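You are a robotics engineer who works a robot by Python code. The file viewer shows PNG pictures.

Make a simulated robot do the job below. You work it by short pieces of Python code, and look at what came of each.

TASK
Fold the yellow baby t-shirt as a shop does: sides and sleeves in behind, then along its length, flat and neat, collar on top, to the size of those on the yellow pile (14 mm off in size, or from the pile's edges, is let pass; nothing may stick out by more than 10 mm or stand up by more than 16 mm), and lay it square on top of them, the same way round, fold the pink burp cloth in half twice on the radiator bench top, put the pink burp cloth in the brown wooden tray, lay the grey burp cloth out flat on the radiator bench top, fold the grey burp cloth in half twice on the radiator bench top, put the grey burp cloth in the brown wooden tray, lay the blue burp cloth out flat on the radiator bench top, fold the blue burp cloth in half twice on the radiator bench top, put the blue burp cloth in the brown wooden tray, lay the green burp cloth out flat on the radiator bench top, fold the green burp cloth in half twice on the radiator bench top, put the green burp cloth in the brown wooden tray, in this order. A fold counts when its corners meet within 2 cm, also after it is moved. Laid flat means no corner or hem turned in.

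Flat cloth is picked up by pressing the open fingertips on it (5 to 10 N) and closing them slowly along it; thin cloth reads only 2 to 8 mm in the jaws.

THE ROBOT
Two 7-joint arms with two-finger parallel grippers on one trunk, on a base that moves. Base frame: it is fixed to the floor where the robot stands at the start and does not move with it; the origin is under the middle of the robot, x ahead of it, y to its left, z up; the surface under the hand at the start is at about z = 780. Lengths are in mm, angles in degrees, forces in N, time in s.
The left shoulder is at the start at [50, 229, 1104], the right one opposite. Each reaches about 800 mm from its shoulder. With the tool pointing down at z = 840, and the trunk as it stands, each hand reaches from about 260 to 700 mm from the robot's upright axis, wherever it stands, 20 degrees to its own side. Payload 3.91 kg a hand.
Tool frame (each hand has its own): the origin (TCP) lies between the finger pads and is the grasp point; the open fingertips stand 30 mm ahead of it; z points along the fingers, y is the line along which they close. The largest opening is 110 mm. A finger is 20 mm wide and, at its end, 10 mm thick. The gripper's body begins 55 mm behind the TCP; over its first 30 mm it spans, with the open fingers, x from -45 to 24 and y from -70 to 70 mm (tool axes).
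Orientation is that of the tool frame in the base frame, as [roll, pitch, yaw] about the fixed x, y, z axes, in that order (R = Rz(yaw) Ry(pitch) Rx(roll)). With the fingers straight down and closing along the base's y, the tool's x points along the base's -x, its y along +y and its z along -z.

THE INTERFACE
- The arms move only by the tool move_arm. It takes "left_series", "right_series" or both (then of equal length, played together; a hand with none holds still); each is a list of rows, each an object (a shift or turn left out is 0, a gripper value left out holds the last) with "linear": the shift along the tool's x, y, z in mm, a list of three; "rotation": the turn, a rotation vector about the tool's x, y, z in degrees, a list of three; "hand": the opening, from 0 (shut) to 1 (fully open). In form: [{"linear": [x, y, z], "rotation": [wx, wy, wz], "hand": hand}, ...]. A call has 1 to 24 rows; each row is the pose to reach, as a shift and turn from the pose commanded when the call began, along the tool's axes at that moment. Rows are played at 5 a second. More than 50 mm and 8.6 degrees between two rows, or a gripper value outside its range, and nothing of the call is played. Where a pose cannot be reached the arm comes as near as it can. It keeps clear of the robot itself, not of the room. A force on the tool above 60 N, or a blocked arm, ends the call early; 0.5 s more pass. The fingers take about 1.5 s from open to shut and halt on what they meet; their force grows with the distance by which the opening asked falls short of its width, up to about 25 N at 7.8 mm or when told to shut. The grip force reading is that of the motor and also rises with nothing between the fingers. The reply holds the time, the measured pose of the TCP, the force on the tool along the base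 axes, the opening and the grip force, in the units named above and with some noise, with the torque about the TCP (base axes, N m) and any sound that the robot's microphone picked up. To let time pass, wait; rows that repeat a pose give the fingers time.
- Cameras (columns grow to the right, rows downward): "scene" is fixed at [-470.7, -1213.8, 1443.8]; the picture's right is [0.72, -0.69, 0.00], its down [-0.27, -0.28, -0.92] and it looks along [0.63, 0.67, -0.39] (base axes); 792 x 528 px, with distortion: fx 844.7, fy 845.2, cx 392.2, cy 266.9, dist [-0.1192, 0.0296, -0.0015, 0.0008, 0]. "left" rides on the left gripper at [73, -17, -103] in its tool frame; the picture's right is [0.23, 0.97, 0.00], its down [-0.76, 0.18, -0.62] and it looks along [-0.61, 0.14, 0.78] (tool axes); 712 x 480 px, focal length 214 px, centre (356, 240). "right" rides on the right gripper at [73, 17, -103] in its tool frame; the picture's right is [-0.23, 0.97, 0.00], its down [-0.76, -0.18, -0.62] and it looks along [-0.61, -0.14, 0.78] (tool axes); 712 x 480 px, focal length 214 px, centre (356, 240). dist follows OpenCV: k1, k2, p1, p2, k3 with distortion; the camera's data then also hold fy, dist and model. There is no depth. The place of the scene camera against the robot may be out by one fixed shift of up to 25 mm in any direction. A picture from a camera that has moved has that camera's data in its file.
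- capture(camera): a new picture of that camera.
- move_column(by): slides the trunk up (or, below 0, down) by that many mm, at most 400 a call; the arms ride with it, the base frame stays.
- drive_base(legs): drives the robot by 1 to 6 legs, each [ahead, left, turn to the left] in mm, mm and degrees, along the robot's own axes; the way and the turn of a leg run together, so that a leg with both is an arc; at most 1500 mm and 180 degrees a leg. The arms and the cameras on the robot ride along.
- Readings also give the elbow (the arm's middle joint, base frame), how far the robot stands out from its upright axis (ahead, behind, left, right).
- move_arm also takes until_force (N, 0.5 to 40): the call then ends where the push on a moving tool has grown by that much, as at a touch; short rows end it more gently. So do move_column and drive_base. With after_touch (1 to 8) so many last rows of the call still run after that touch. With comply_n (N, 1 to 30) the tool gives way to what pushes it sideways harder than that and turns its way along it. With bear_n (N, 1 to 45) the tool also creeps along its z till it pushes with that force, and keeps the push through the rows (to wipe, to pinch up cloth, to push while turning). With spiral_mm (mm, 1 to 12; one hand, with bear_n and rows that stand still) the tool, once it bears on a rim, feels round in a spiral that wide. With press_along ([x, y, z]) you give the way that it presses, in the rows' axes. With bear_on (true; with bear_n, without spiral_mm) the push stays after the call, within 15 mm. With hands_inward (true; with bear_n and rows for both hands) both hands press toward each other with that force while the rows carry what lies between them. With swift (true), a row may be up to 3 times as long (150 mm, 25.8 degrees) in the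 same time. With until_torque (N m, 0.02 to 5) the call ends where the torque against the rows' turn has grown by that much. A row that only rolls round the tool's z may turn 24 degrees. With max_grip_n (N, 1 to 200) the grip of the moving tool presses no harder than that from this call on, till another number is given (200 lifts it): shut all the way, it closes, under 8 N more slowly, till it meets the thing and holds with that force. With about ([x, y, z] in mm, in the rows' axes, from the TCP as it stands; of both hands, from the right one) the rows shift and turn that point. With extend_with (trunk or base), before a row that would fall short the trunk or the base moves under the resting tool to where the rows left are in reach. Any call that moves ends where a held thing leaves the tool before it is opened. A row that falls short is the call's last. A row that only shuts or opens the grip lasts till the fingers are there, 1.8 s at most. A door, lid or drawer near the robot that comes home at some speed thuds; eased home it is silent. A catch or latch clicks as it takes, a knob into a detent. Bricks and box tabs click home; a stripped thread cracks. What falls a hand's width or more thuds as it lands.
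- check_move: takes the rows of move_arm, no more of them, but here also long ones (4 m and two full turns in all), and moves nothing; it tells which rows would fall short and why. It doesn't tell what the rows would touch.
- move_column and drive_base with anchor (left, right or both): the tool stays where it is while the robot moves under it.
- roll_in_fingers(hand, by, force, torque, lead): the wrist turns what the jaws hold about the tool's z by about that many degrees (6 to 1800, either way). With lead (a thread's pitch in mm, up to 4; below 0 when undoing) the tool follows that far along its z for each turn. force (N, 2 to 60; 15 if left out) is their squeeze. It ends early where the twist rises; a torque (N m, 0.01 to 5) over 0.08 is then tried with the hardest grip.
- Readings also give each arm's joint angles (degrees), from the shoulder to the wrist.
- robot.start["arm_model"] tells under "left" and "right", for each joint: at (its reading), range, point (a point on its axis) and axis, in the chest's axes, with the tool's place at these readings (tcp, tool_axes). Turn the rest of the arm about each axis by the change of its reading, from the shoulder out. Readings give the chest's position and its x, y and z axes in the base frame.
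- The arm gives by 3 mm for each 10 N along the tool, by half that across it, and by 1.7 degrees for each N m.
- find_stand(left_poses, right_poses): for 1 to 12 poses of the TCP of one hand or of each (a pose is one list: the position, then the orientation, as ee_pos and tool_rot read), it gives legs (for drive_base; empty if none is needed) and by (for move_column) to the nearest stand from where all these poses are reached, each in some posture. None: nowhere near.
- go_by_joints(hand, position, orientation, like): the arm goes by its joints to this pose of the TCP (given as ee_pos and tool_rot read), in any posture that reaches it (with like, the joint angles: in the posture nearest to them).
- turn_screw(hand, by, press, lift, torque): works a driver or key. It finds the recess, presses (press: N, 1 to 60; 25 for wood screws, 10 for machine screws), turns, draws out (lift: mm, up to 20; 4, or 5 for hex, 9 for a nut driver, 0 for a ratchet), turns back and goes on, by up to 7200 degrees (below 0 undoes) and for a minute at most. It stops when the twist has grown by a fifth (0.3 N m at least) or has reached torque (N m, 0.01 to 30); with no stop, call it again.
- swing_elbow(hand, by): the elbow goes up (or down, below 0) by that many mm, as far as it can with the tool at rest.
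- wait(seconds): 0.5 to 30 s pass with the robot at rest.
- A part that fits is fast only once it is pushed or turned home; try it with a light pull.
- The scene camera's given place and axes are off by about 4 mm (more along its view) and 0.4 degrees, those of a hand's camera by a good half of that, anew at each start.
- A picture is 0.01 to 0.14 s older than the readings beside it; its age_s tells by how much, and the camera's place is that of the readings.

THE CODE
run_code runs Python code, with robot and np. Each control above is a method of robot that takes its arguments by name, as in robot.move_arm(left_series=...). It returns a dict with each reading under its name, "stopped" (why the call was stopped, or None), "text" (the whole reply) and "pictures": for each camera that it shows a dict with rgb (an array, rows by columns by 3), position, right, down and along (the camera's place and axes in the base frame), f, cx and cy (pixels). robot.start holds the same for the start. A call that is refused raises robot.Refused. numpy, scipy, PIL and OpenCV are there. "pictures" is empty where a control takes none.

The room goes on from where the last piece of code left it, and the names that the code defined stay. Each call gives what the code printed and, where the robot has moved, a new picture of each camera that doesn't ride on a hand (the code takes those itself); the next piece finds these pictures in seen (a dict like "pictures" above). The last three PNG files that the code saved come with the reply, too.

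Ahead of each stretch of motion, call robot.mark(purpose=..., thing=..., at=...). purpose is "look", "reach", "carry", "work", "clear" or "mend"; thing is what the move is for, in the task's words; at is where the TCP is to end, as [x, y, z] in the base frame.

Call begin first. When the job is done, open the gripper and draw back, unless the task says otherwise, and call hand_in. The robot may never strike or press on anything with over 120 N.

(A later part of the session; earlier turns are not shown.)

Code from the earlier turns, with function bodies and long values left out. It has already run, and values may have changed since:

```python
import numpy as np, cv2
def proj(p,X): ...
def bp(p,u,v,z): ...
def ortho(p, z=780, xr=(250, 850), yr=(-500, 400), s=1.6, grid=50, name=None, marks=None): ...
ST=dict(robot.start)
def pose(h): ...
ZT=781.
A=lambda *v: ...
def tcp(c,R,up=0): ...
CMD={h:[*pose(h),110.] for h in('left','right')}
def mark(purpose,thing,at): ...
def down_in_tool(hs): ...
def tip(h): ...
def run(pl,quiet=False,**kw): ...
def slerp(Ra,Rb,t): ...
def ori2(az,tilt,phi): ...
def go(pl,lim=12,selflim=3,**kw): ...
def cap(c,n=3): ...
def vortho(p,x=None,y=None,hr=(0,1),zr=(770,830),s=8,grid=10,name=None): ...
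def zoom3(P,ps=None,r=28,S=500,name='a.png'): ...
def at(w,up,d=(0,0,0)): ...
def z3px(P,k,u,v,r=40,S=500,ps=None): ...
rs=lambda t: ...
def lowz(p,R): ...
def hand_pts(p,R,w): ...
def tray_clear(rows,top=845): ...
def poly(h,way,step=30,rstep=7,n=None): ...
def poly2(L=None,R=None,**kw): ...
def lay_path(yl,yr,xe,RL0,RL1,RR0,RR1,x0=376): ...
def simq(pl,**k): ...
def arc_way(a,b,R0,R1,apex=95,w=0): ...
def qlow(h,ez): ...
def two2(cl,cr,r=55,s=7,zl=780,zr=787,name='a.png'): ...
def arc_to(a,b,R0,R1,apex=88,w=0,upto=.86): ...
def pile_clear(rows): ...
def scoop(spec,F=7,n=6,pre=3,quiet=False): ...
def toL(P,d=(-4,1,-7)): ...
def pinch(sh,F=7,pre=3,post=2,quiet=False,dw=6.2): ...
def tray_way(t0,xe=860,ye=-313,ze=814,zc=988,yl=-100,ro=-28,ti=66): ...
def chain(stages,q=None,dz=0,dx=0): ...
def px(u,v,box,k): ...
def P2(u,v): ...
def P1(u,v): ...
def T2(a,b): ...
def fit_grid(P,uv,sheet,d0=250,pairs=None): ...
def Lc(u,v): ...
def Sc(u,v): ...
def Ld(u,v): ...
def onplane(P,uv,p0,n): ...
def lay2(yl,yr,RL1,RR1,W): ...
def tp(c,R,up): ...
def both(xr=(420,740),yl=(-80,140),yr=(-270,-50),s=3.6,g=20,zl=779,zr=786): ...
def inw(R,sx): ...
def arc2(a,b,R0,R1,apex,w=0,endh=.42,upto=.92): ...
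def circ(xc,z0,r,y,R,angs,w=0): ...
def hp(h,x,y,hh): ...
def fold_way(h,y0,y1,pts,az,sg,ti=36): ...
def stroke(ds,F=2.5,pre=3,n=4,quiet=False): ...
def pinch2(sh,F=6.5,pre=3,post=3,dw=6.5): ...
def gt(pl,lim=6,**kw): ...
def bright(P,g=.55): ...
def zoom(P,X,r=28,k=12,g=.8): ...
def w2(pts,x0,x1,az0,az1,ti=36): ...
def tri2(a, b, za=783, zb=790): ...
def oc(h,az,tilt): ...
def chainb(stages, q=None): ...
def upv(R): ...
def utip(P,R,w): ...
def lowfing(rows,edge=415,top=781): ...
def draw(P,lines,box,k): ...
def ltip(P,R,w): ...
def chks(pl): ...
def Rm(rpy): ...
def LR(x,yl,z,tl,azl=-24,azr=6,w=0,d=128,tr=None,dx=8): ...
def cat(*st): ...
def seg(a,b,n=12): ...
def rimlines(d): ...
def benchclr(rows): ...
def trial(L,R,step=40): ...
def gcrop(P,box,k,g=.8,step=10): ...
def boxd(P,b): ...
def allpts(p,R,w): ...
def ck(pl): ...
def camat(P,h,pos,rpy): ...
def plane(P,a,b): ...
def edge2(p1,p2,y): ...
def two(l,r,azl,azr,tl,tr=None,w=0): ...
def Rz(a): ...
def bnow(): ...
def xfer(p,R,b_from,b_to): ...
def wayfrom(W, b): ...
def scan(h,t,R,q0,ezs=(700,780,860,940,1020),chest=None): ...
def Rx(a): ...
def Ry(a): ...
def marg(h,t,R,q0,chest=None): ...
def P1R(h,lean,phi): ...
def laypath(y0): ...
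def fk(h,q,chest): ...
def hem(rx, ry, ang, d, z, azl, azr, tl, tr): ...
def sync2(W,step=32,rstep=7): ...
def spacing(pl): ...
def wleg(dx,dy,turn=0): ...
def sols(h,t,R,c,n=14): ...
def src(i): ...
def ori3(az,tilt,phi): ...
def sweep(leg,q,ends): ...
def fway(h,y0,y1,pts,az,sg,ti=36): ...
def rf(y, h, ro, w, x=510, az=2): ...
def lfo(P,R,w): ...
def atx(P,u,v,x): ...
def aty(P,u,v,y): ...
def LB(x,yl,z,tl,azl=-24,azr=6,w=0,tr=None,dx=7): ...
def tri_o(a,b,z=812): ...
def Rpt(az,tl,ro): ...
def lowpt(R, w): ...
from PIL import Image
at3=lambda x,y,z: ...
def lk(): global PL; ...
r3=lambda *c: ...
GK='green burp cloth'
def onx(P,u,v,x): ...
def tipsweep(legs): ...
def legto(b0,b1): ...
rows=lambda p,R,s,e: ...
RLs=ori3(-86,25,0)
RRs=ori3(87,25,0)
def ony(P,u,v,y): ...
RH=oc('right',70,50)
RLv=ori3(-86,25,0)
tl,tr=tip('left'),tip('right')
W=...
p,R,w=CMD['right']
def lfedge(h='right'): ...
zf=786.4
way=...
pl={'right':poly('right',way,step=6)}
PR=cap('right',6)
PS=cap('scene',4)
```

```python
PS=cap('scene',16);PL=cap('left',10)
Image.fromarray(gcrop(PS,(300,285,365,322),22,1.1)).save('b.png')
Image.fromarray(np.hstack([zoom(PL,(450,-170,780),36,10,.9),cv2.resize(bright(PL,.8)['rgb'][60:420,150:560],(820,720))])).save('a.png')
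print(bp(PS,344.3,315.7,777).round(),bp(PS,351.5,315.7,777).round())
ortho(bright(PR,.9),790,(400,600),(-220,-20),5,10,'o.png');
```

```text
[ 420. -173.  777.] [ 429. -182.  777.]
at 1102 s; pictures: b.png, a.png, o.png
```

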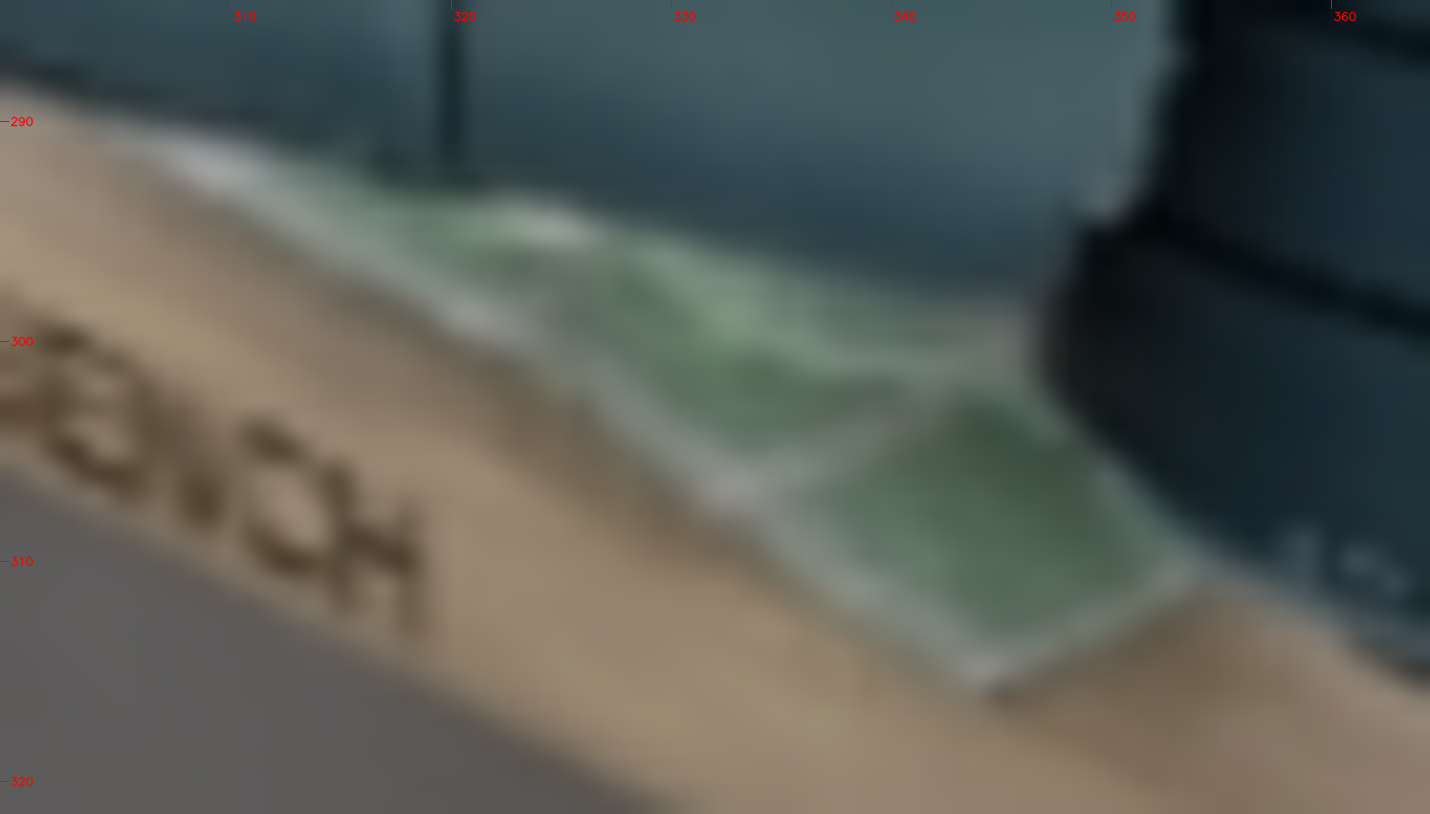

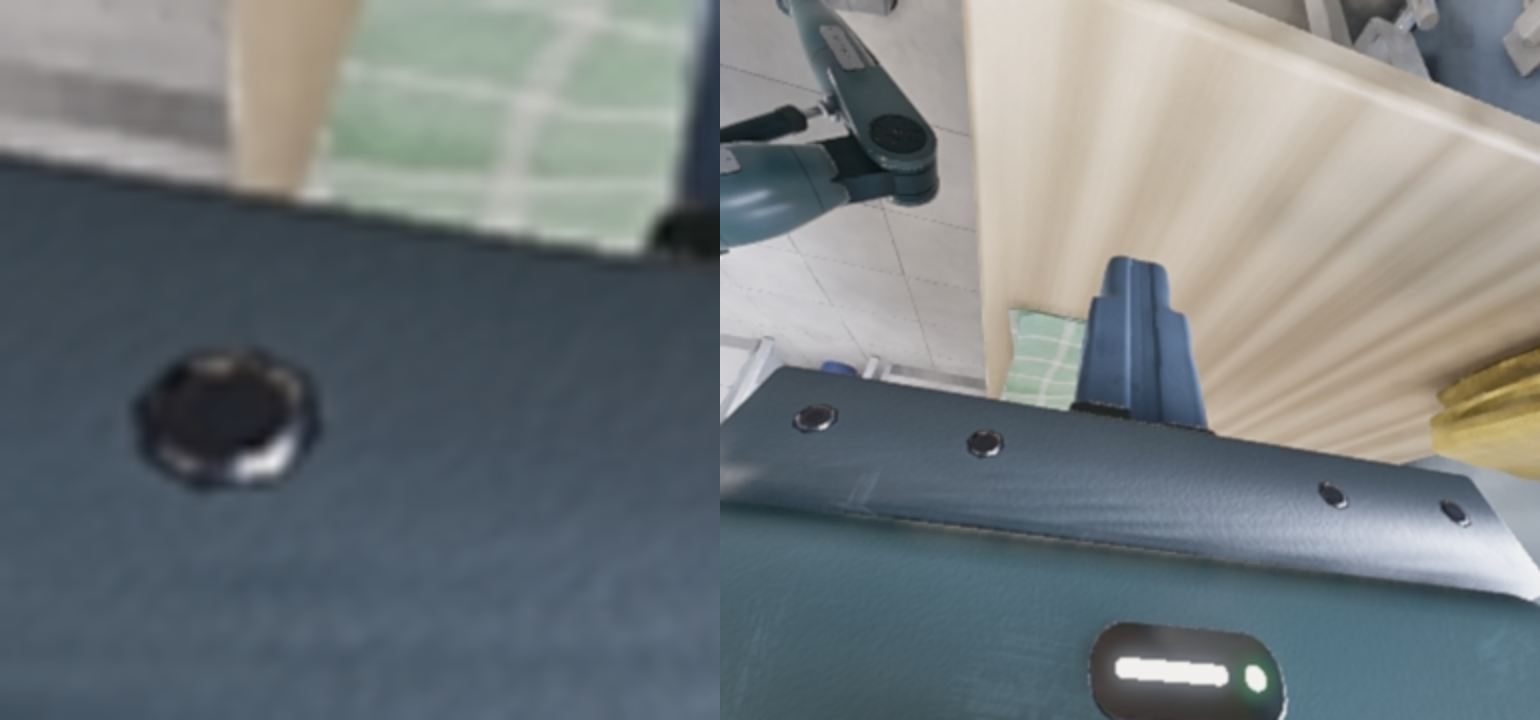

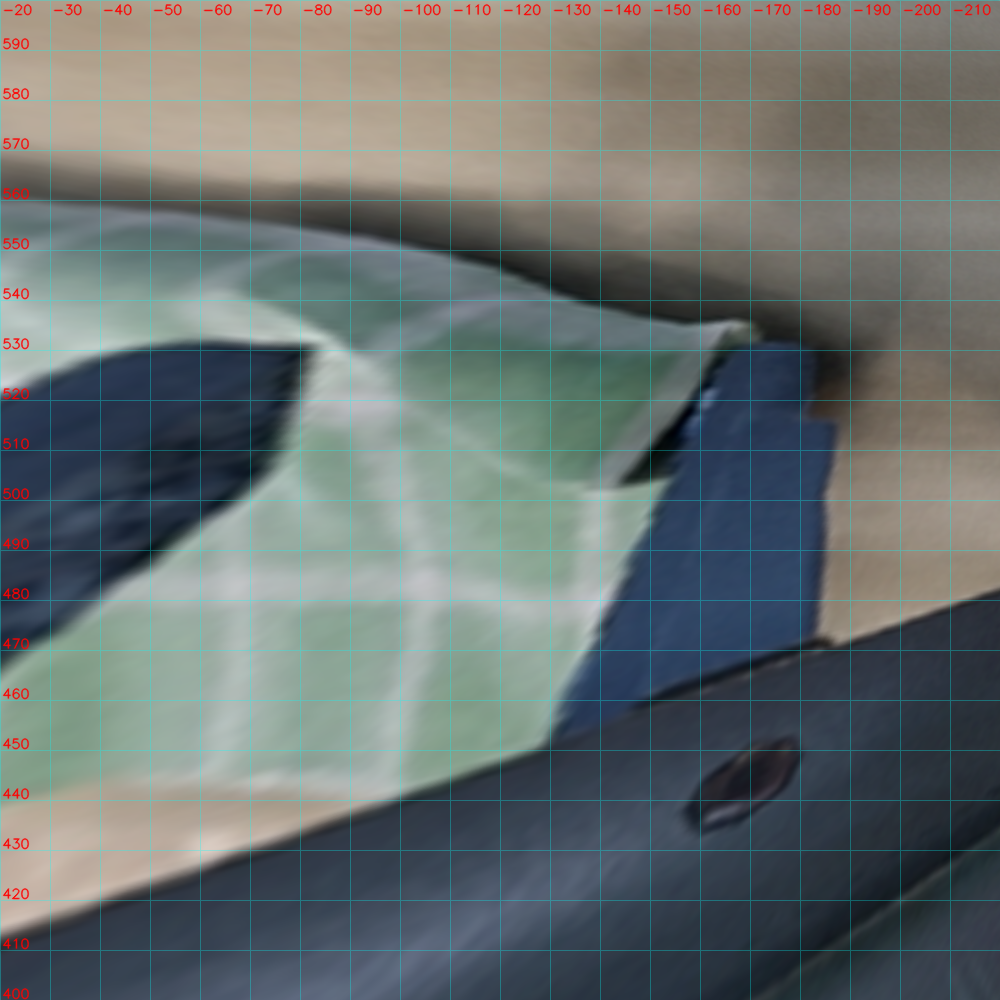

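```python
RV=ori3(87,28,0)
way=[(lfo((519,-181,787.5),RH,30),RH,30),(lfo((516,-190,800),RH,30),RH,30),(A(500,-165,836),slerp(RH,RV,.6),34),(A(492,-150,835),RV,40)]
pl={'right':poly('right',way,step=14)}
mark('mend',GK,pl['right'][-1][0]);go(pl)
PR=cap('right',8);PS=cap('scene',8)
Image.fromarray(gcrop(PR,(230,90,470,260),6,.9)).save('a.png')
Image.fromarray(gcrop(PS,(310,265,410,325),14,1.)).save('b.png')
ortho(bright(PR,.9),788,(400,600),(-220,-20),5,10,'o.png');print(PR['position'])
```

```text
{'right': (89, 'wrist', 'bar'), 'self': (348, 'upper', 'upper')}
  reply: ['stops so far: 3']
t 1105.0 stopped None base [36.1, 26.2, -0.4] chest [36.6, 22.8, 1024.2]
  left [487.8, 306.9, 878.1] [179.7, 24.7, 94.2] F [0.0, -0.2, -0.1] w 0.0 g 19.2 elb [237.0, 503.1, 919.9] q [50, 56, -30, 102, -87, 102, 131] err [-1.3 -0.7  0.9]
  right [491.9, -165.5, 860.6] [179.9, 27.9, -93.1] F [0.0, -0.2, -0.6] w 39.8 g 0.1 elb [266.9, -456.6, 1059.0] q [103, 57, -105, 105, 115, -63, -46] err [ 0.6 -1.4 -0.9]
[(128, 'wrist', 'lstrut'), (90, 'wrist', 'bar')] (348, 'upper', 'upper')
[ 466.40752 -276.093    917.99848]
at 1105 s; pictures: scene, a.png, b.png, o.png
```

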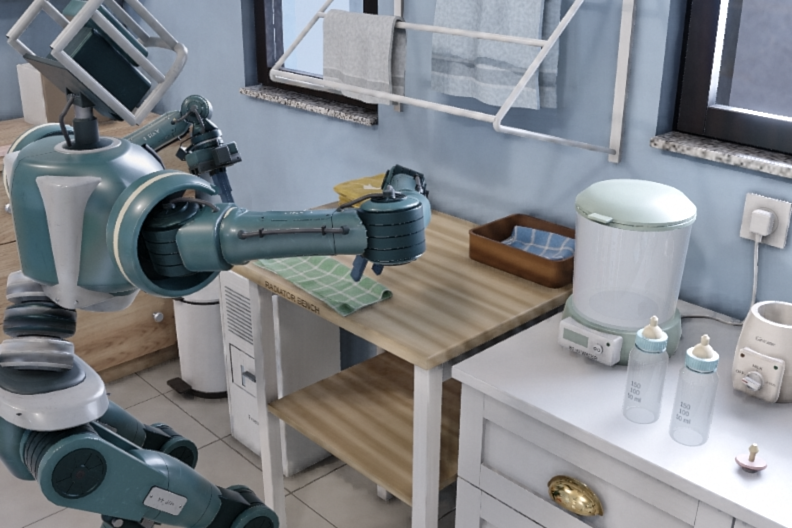

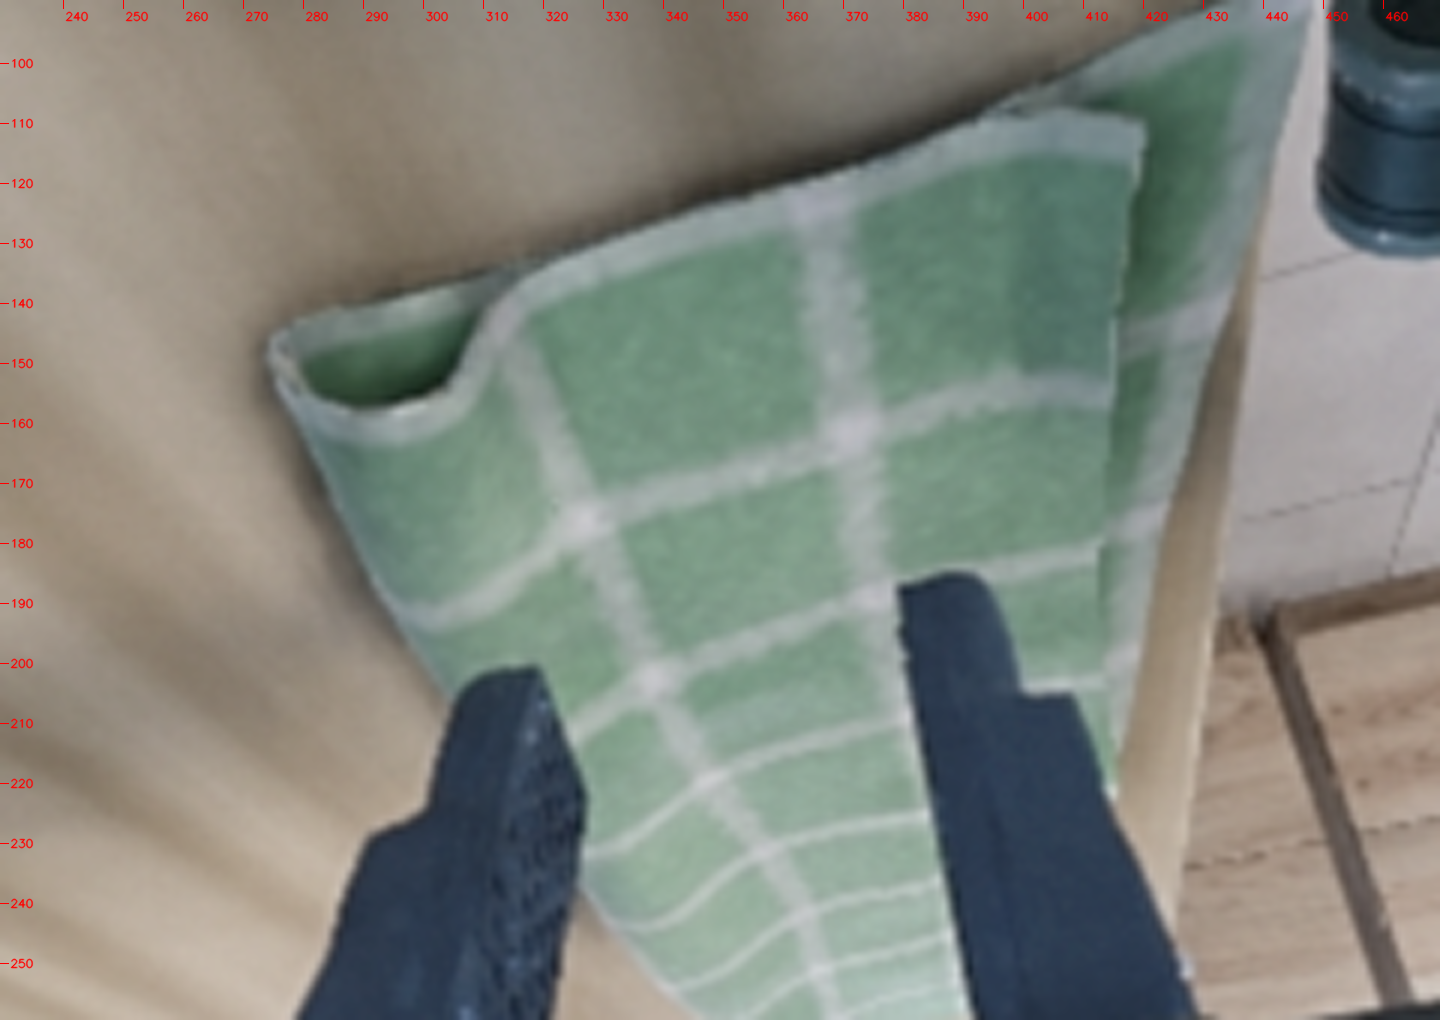

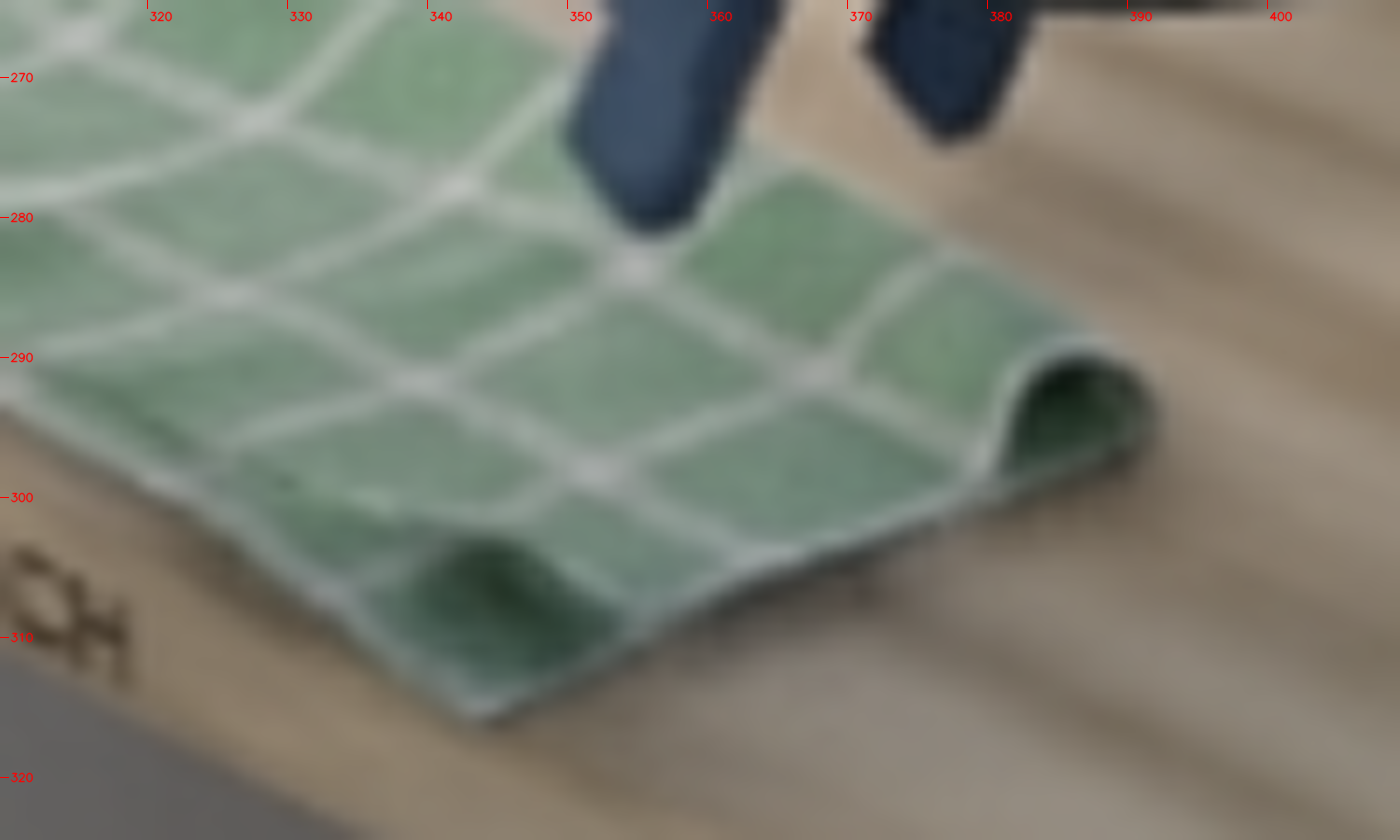

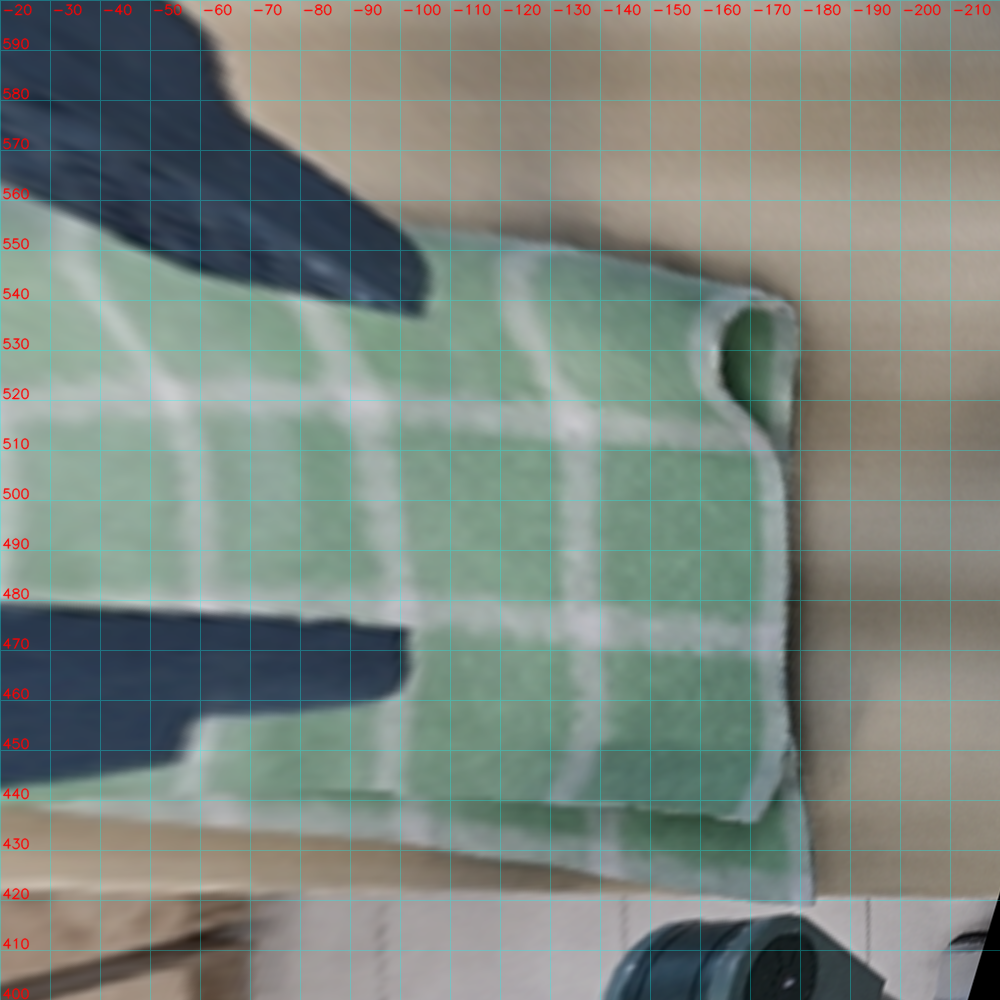

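```python
RP=ori3(90,25,0);wP=66
way=[(tp((499,-160),RP,36),RP,58),(tp((501,-163),RP,22),RP,wP),(tp((499.5,-163),RP,15),RP,wP),(tp((497,-163),RP,10),RP,wP)]
pl={'right':poly('right',way,step=8)}
mark('mend',GK,pl['right'][-1][0]);go(pl,quiet=True);T0=np.array(ST['right_wrist_torque']);F0=np.array(ST['right_ft_force']);print(F0,T0)
p,R,w=CMD['right'];run({'right':[(p,R,w)]*5},bear_n=6,press_along=down_in_tool(['right']),bear_on=True)
print('z',round(pose('right')[0][2]-tcp((0,0),RP)[2]+ZT,1),np.array(ST['right_ft_force'])-F0,np.array(ST['right_wrist_torque'])-T0)
PR=cap('right',6)
Image.fromarray(gcrop(PR,(230,110,500,270),5.5,.9)).save('a.png')
ortho(bright(PR,.9),788,(400,560),(-220,-100),6,10,'o.png');
```

```text
{'right': (88, 'wrist', 'bar'), 'self': (348, 'upper', 'upper')}
  reply: ['stops so far: 3']
[ 0.  -0.2 -0.7] [0.07 0.   0.  ]
  reply: ['stops so far: 3']
t 1108.0 stopped None base [36.1, 26.2, -0.4] chest [36.1, 22.9, 1023.8]
  left [487.4, 306.9, 878.2] [179.7, 24.7, 94.2] F [-0.1, -0.3, -0.1] w 0.0 g 19.6 elb [237.0, 503.1, 919.9] q [50, 56, -30, 102, -87, 102, 131] err [-1.7 -0.7  1. ]
  right [497.1, -169.0, 816.7] [-179.8, 25.0, -89.9] F [-1.8, -1.1, 6.8] w 64.5 g 0.1 elb [279.8, -448.1, 1049.2] q [99, 55, -108, 102, 112, -61, -51] err [0. 0. 0.]
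[(128, 'wrist', 'lstrut'), (117, 'wrist', 'bar')] (348, 'upper', 'upper')
z 786.1 [-1.8 -0.9  7.5] [-0.01 -0.11 -0.01]
at 1108 s; pictures: scene, a.png, o.png
```

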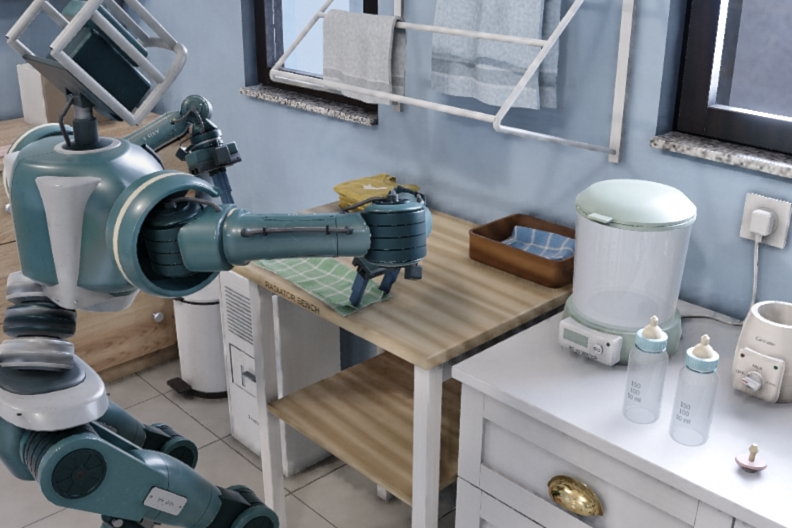

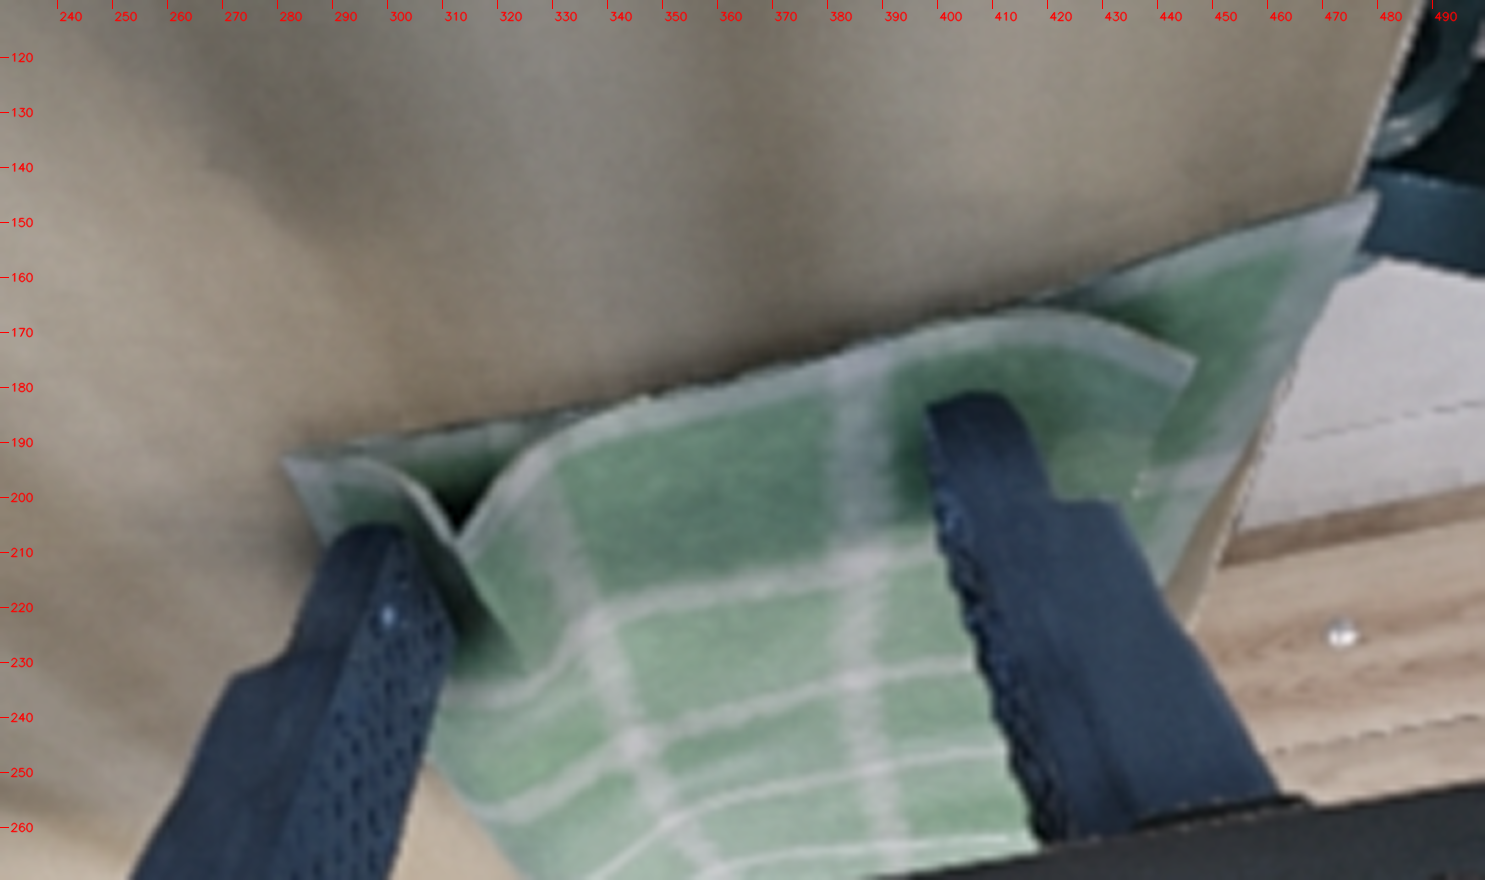

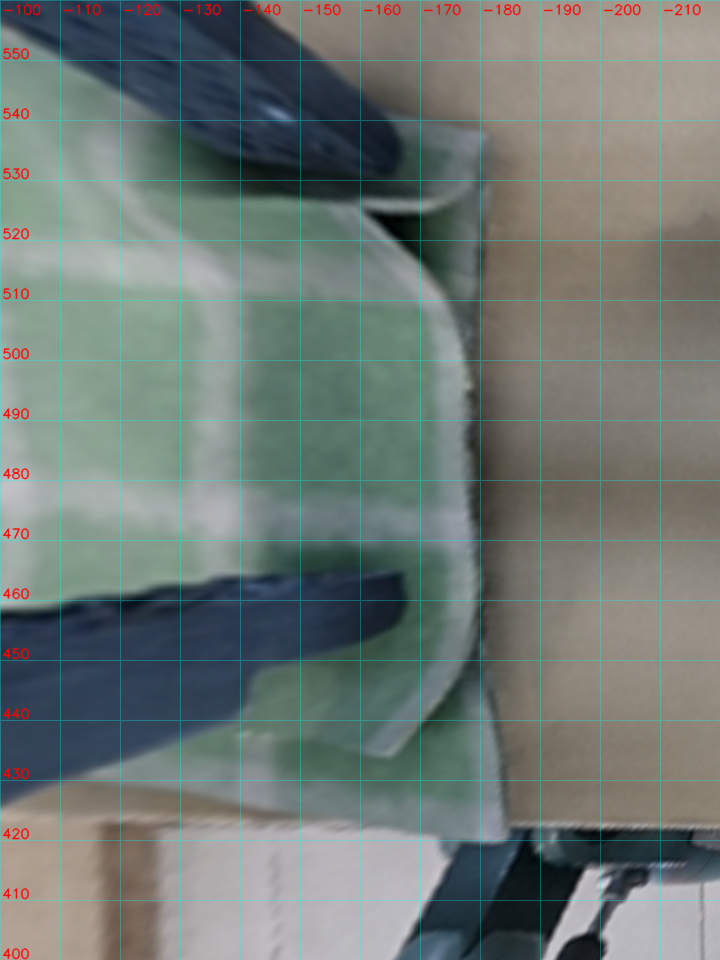

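```python
p,R,w=CMD['right']
rows=[(p+A(-(x-64.5)/2,0,0),R,x) for x in(69.5,69.5,73.5,73.5,77.5,77.5,77.5)]
mark('mend',GK,rows[-1][0]);run({'right':rows},bear_n=6,press_along=down_in_tool(['right']),bear_on=True)
print('z',round(pose('right')[0][2]-tcp((0,0),RP)[2]+ZT,1),np.array(ST['right_ft_force'])-F0,np.array(ST['right_wrist_torque'])-T0)
PR=cap('right',6)
Image.fromarray(gcrop(PR,(230,110,500,270),5.5,.9)).save('a.png')
ortho(bright(PR,.9),788,(400,560),(-220,-100),6,10,'o.png');
```

```text
reply: ['stops so far: 3']
t 1109.6 stopped None base [36.1, 26.2, -0.4] chest [36.4, 23.0, 1023.8]
  left [487.6, 307.1, 878.2] [179.7, 24.7, 94.2] F [0.0, -0.1, 0.1] w 0.0 g 19.9 elb [237.0, 503.1, 919.9] q [50, 56, -30, 102, -87, 102, 131] err [-1.5 -0.5  1. ]
  right [492.6, -169.2, 816.6] [-179.4, 25.0, -89.9] F [2.0, 0.2, 6.6] w 77.0 g 0.0 elb [276.1, -450.9, 1048.0] q [99, 56, -108, 104, 112, -60, -50] err [0. 0. 0.]
[(128, 'wrist', 'lstrut'), (120, 'wrist', 'bar')] (348, 'upper', 'upper')
z 786.0 [2.  0.4 7.3] [ 0.04 -0.06  0.  ]
at 1110 s; pictures: scene, a.png, o.png
```

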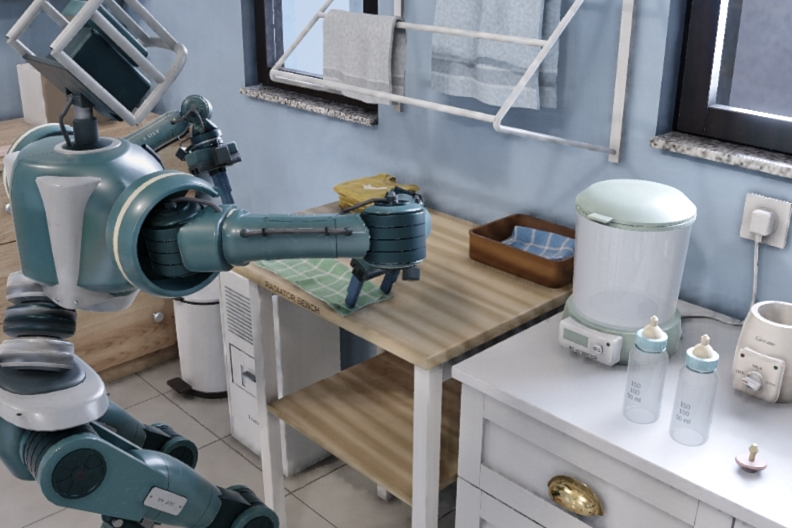

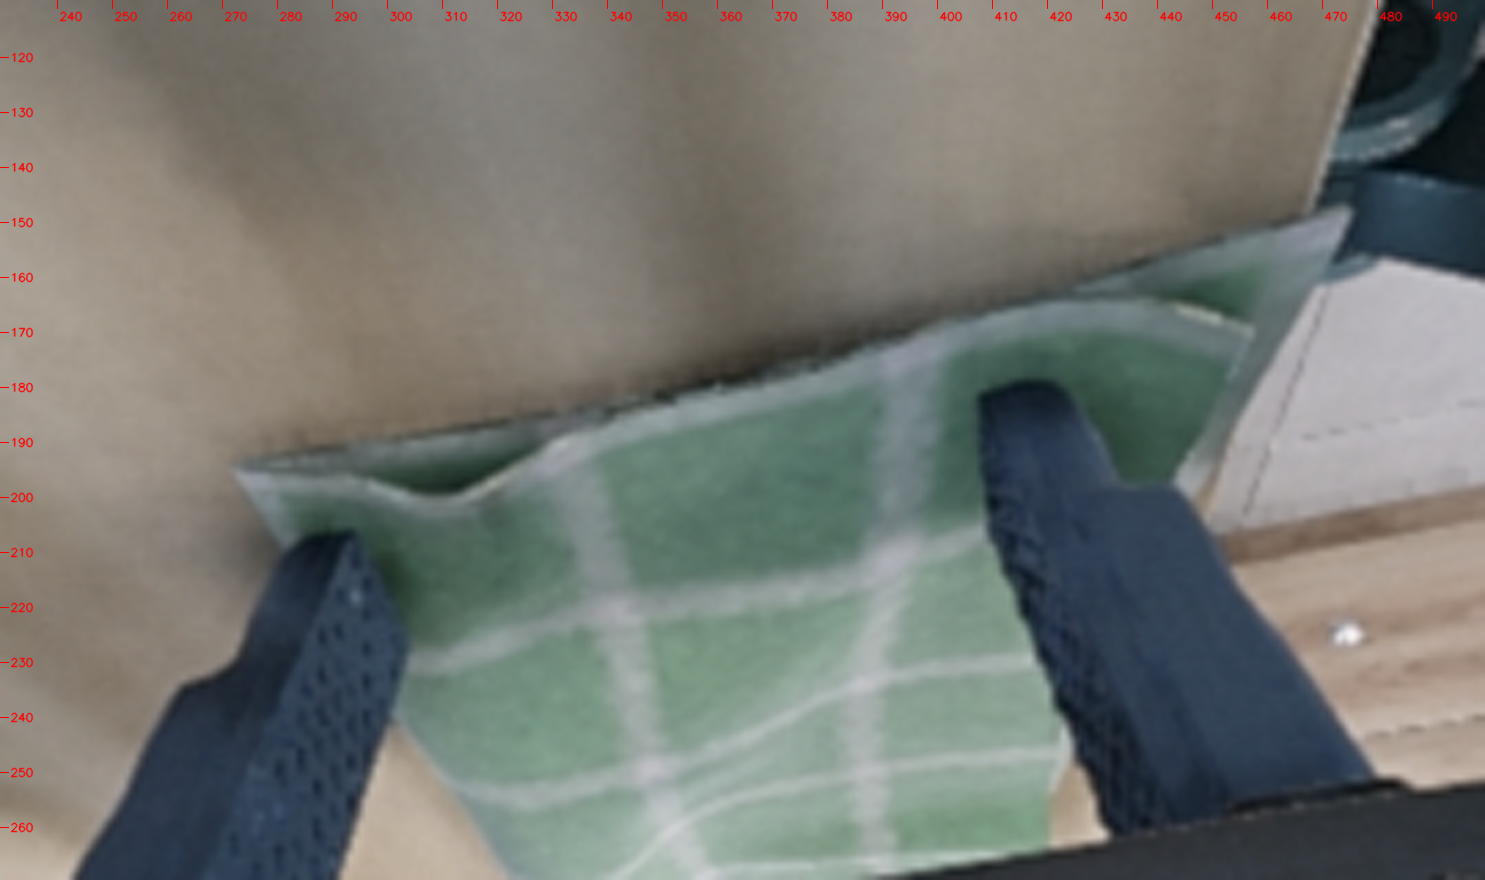

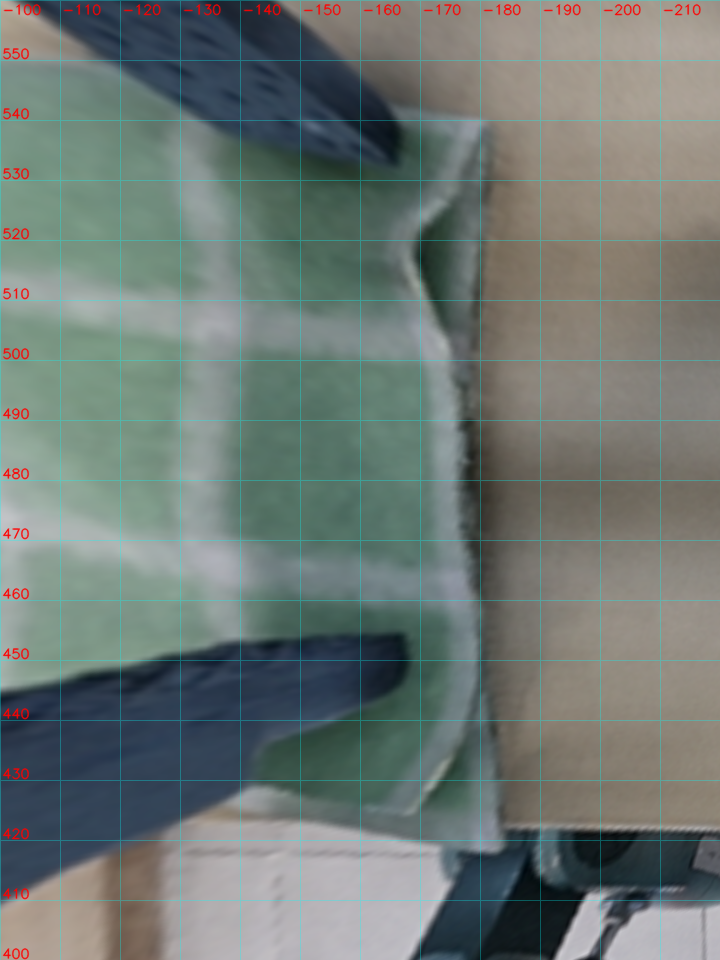

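```python
p,R,w=CMD['right']
rows=[(p+A(-(x-77)/2-.5,0,0),R,x) for x in(81.5,85.5,89.5,93.5,97.5,97.5,97.5)]
mark('mend',GK,rows[-1][0]);run({'right':rows},bear_n=5,press_along=down_in_tool(['right']),quiet=True)
print(np.array(ST['right_ft_force'])-F0,np.array(ST['right_wrist_torque'])-T0)
R2=ori2(-3,36,3);tr=tip('right')
way=[(tr+A(0,0,8),RP,97),(tr+A(0,-2,26),RP,80),(A(476,-165,842),slerp(RP,R2,.55),55),(tp((468,-161),R2,40),R2,38)]
pl={'right':poly('right',way,step=20)}
mark('reach',GK,tcp((468,-161),R2,8));go(pl)
PR=cap('right',6);PL=cap('left',4);PS=cap('scene',4)
Image.fromarray(np.hstack([bright(PL,.9)['rgb'],bright(PR,.9)['rgb']])).save('a.png')
both((400,620),(20,200),(-220,-40),4,10,779,788)
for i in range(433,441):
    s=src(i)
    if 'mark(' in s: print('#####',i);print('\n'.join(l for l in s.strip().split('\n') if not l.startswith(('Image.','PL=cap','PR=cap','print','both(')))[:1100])
```

```text
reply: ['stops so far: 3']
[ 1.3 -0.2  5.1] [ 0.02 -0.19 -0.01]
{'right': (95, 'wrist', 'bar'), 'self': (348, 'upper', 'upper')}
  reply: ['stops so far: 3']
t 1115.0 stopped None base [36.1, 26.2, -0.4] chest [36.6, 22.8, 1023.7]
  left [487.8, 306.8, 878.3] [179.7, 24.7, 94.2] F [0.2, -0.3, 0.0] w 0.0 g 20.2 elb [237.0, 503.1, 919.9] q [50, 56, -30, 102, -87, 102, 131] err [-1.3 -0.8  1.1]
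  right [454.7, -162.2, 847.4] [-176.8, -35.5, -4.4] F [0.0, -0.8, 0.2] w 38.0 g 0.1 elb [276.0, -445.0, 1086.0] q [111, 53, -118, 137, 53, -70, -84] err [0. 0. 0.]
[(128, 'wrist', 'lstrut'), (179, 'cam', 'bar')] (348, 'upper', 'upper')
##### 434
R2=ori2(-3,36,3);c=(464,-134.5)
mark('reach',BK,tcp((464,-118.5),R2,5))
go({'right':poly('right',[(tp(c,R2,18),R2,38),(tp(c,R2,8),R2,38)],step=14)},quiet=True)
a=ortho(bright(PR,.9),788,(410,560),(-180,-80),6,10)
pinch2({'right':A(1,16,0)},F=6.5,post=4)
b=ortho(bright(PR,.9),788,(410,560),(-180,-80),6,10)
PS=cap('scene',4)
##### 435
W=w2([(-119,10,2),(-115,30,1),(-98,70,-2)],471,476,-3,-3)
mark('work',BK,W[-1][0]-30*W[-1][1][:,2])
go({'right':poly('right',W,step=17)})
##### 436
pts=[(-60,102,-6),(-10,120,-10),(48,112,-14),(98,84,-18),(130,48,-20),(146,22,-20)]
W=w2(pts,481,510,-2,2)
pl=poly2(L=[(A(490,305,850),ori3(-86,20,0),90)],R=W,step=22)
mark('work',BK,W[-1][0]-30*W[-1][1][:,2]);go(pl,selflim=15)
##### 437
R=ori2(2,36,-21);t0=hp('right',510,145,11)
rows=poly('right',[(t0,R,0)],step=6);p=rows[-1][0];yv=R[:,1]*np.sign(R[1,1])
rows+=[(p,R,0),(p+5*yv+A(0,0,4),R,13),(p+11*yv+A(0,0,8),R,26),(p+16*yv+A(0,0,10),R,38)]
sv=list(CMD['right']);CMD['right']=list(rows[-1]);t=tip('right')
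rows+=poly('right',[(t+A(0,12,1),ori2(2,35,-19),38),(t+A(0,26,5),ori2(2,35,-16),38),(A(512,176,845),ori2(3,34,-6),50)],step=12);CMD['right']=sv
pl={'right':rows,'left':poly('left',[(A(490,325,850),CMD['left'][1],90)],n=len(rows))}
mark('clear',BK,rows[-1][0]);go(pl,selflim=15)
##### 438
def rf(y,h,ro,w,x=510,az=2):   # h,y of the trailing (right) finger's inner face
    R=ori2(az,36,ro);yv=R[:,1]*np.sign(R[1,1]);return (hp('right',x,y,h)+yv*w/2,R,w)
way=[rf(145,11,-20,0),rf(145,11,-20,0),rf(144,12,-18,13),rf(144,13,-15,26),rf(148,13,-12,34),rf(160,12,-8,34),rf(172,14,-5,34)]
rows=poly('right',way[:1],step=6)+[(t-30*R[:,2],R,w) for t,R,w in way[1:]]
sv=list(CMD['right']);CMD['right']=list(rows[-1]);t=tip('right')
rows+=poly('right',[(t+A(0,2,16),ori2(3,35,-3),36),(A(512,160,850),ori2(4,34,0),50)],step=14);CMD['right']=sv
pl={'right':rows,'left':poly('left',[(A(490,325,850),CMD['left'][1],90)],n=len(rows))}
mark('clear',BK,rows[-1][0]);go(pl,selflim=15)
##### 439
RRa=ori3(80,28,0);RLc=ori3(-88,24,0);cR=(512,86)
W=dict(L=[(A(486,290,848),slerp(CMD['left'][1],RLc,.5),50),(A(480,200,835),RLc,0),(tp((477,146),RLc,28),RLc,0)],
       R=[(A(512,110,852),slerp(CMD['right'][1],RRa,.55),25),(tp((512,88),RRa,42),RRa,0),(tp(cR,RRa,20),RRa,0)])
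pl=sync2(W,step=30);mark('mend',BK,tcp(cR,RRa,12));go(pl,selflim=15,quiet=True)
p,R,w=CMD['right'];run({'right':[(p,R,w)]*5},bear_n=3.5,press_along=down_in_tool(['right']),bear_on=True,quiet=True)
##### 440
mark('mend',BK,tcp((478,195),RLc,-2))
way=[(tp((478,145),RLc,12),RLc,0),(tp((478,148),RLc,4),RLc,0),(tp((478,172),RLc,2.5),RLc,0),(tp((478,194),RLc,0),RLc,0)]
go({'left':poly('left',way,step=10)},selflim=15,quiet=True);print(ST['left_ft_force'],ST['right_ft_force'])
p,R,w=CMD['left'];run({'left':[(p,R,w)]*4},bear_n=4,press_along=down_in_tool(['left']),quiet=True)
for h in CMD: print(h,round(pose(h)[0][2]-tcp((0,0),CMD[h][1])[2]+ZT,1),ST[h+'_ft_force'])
at 1115 s; pictures: scene, a.png, o.png
```

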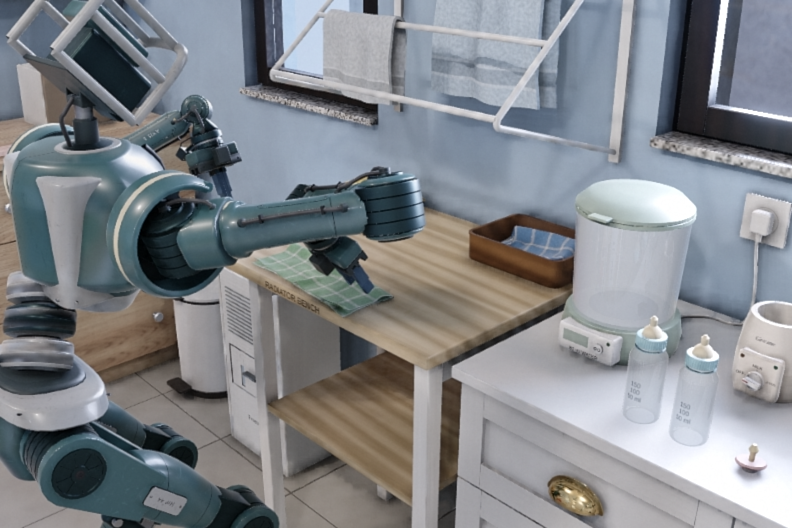

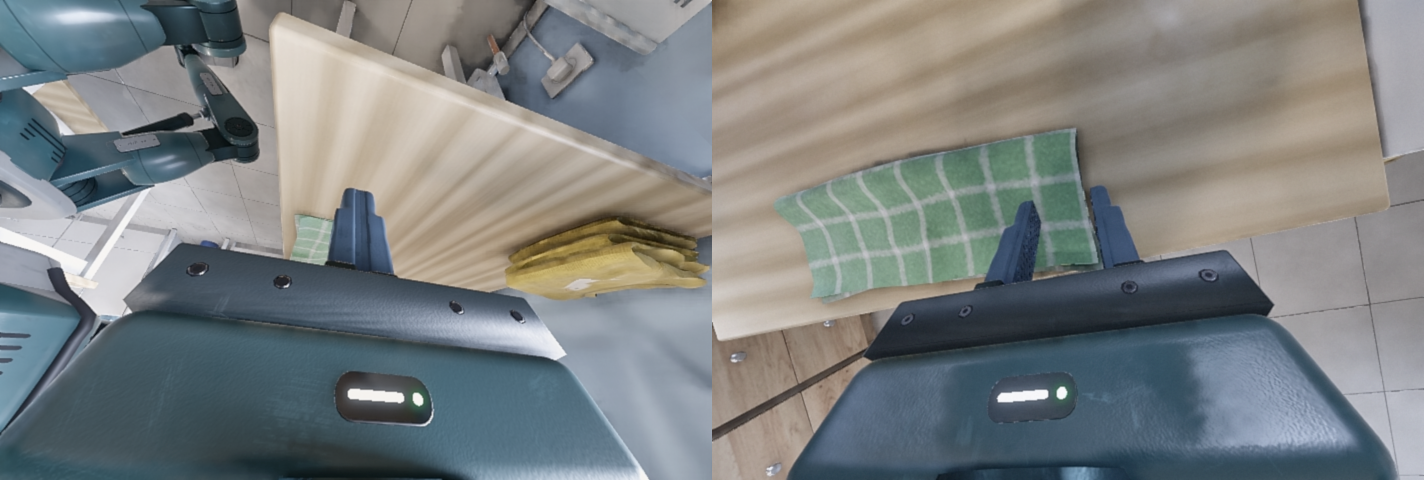

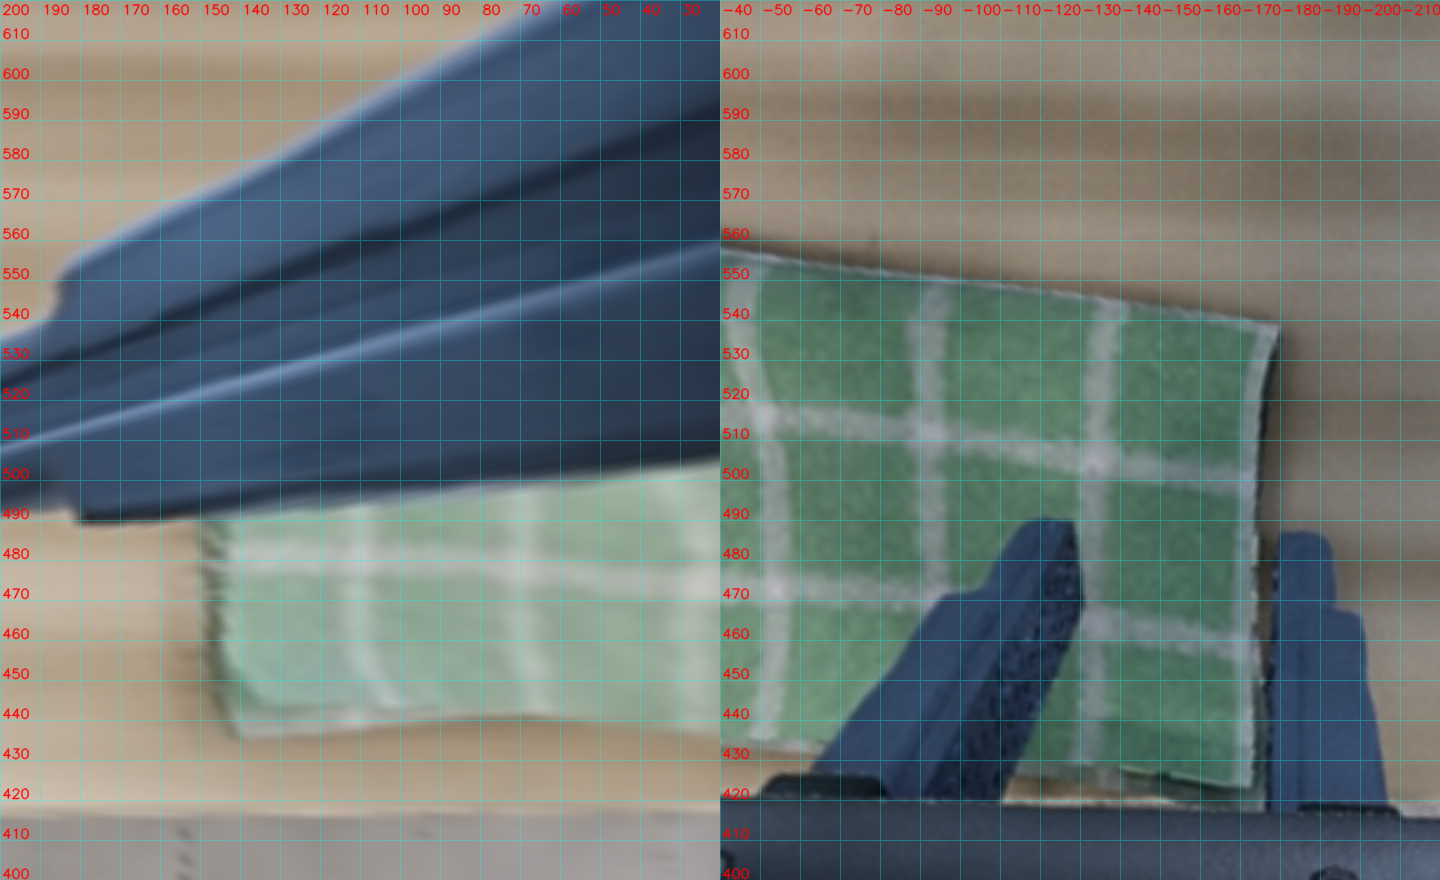

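```python
PR=cap('right',12);PL=cap('left',12);PS=cap('scene',12)
Image.fromarray(np.hstack([gcrop(PL,(285,205,345,265),12,.9),gcrop(PR,(80,250,140,310),12,.9)])).save('a.png')
Image.fromarray(gcrop(PS,(235,235,315,285),16,1.)).save('b.png')
ortho(bright(PR,.9),789,(400,600),(-200,180),4,20,'o.png');print(PR['position'],PL['position'])
```

```text
[ 453.1644 -187.281   972.3016] [463.11    413.954   943.41275]
at 1115 s; pictures: a.png, b.png, o.png
```

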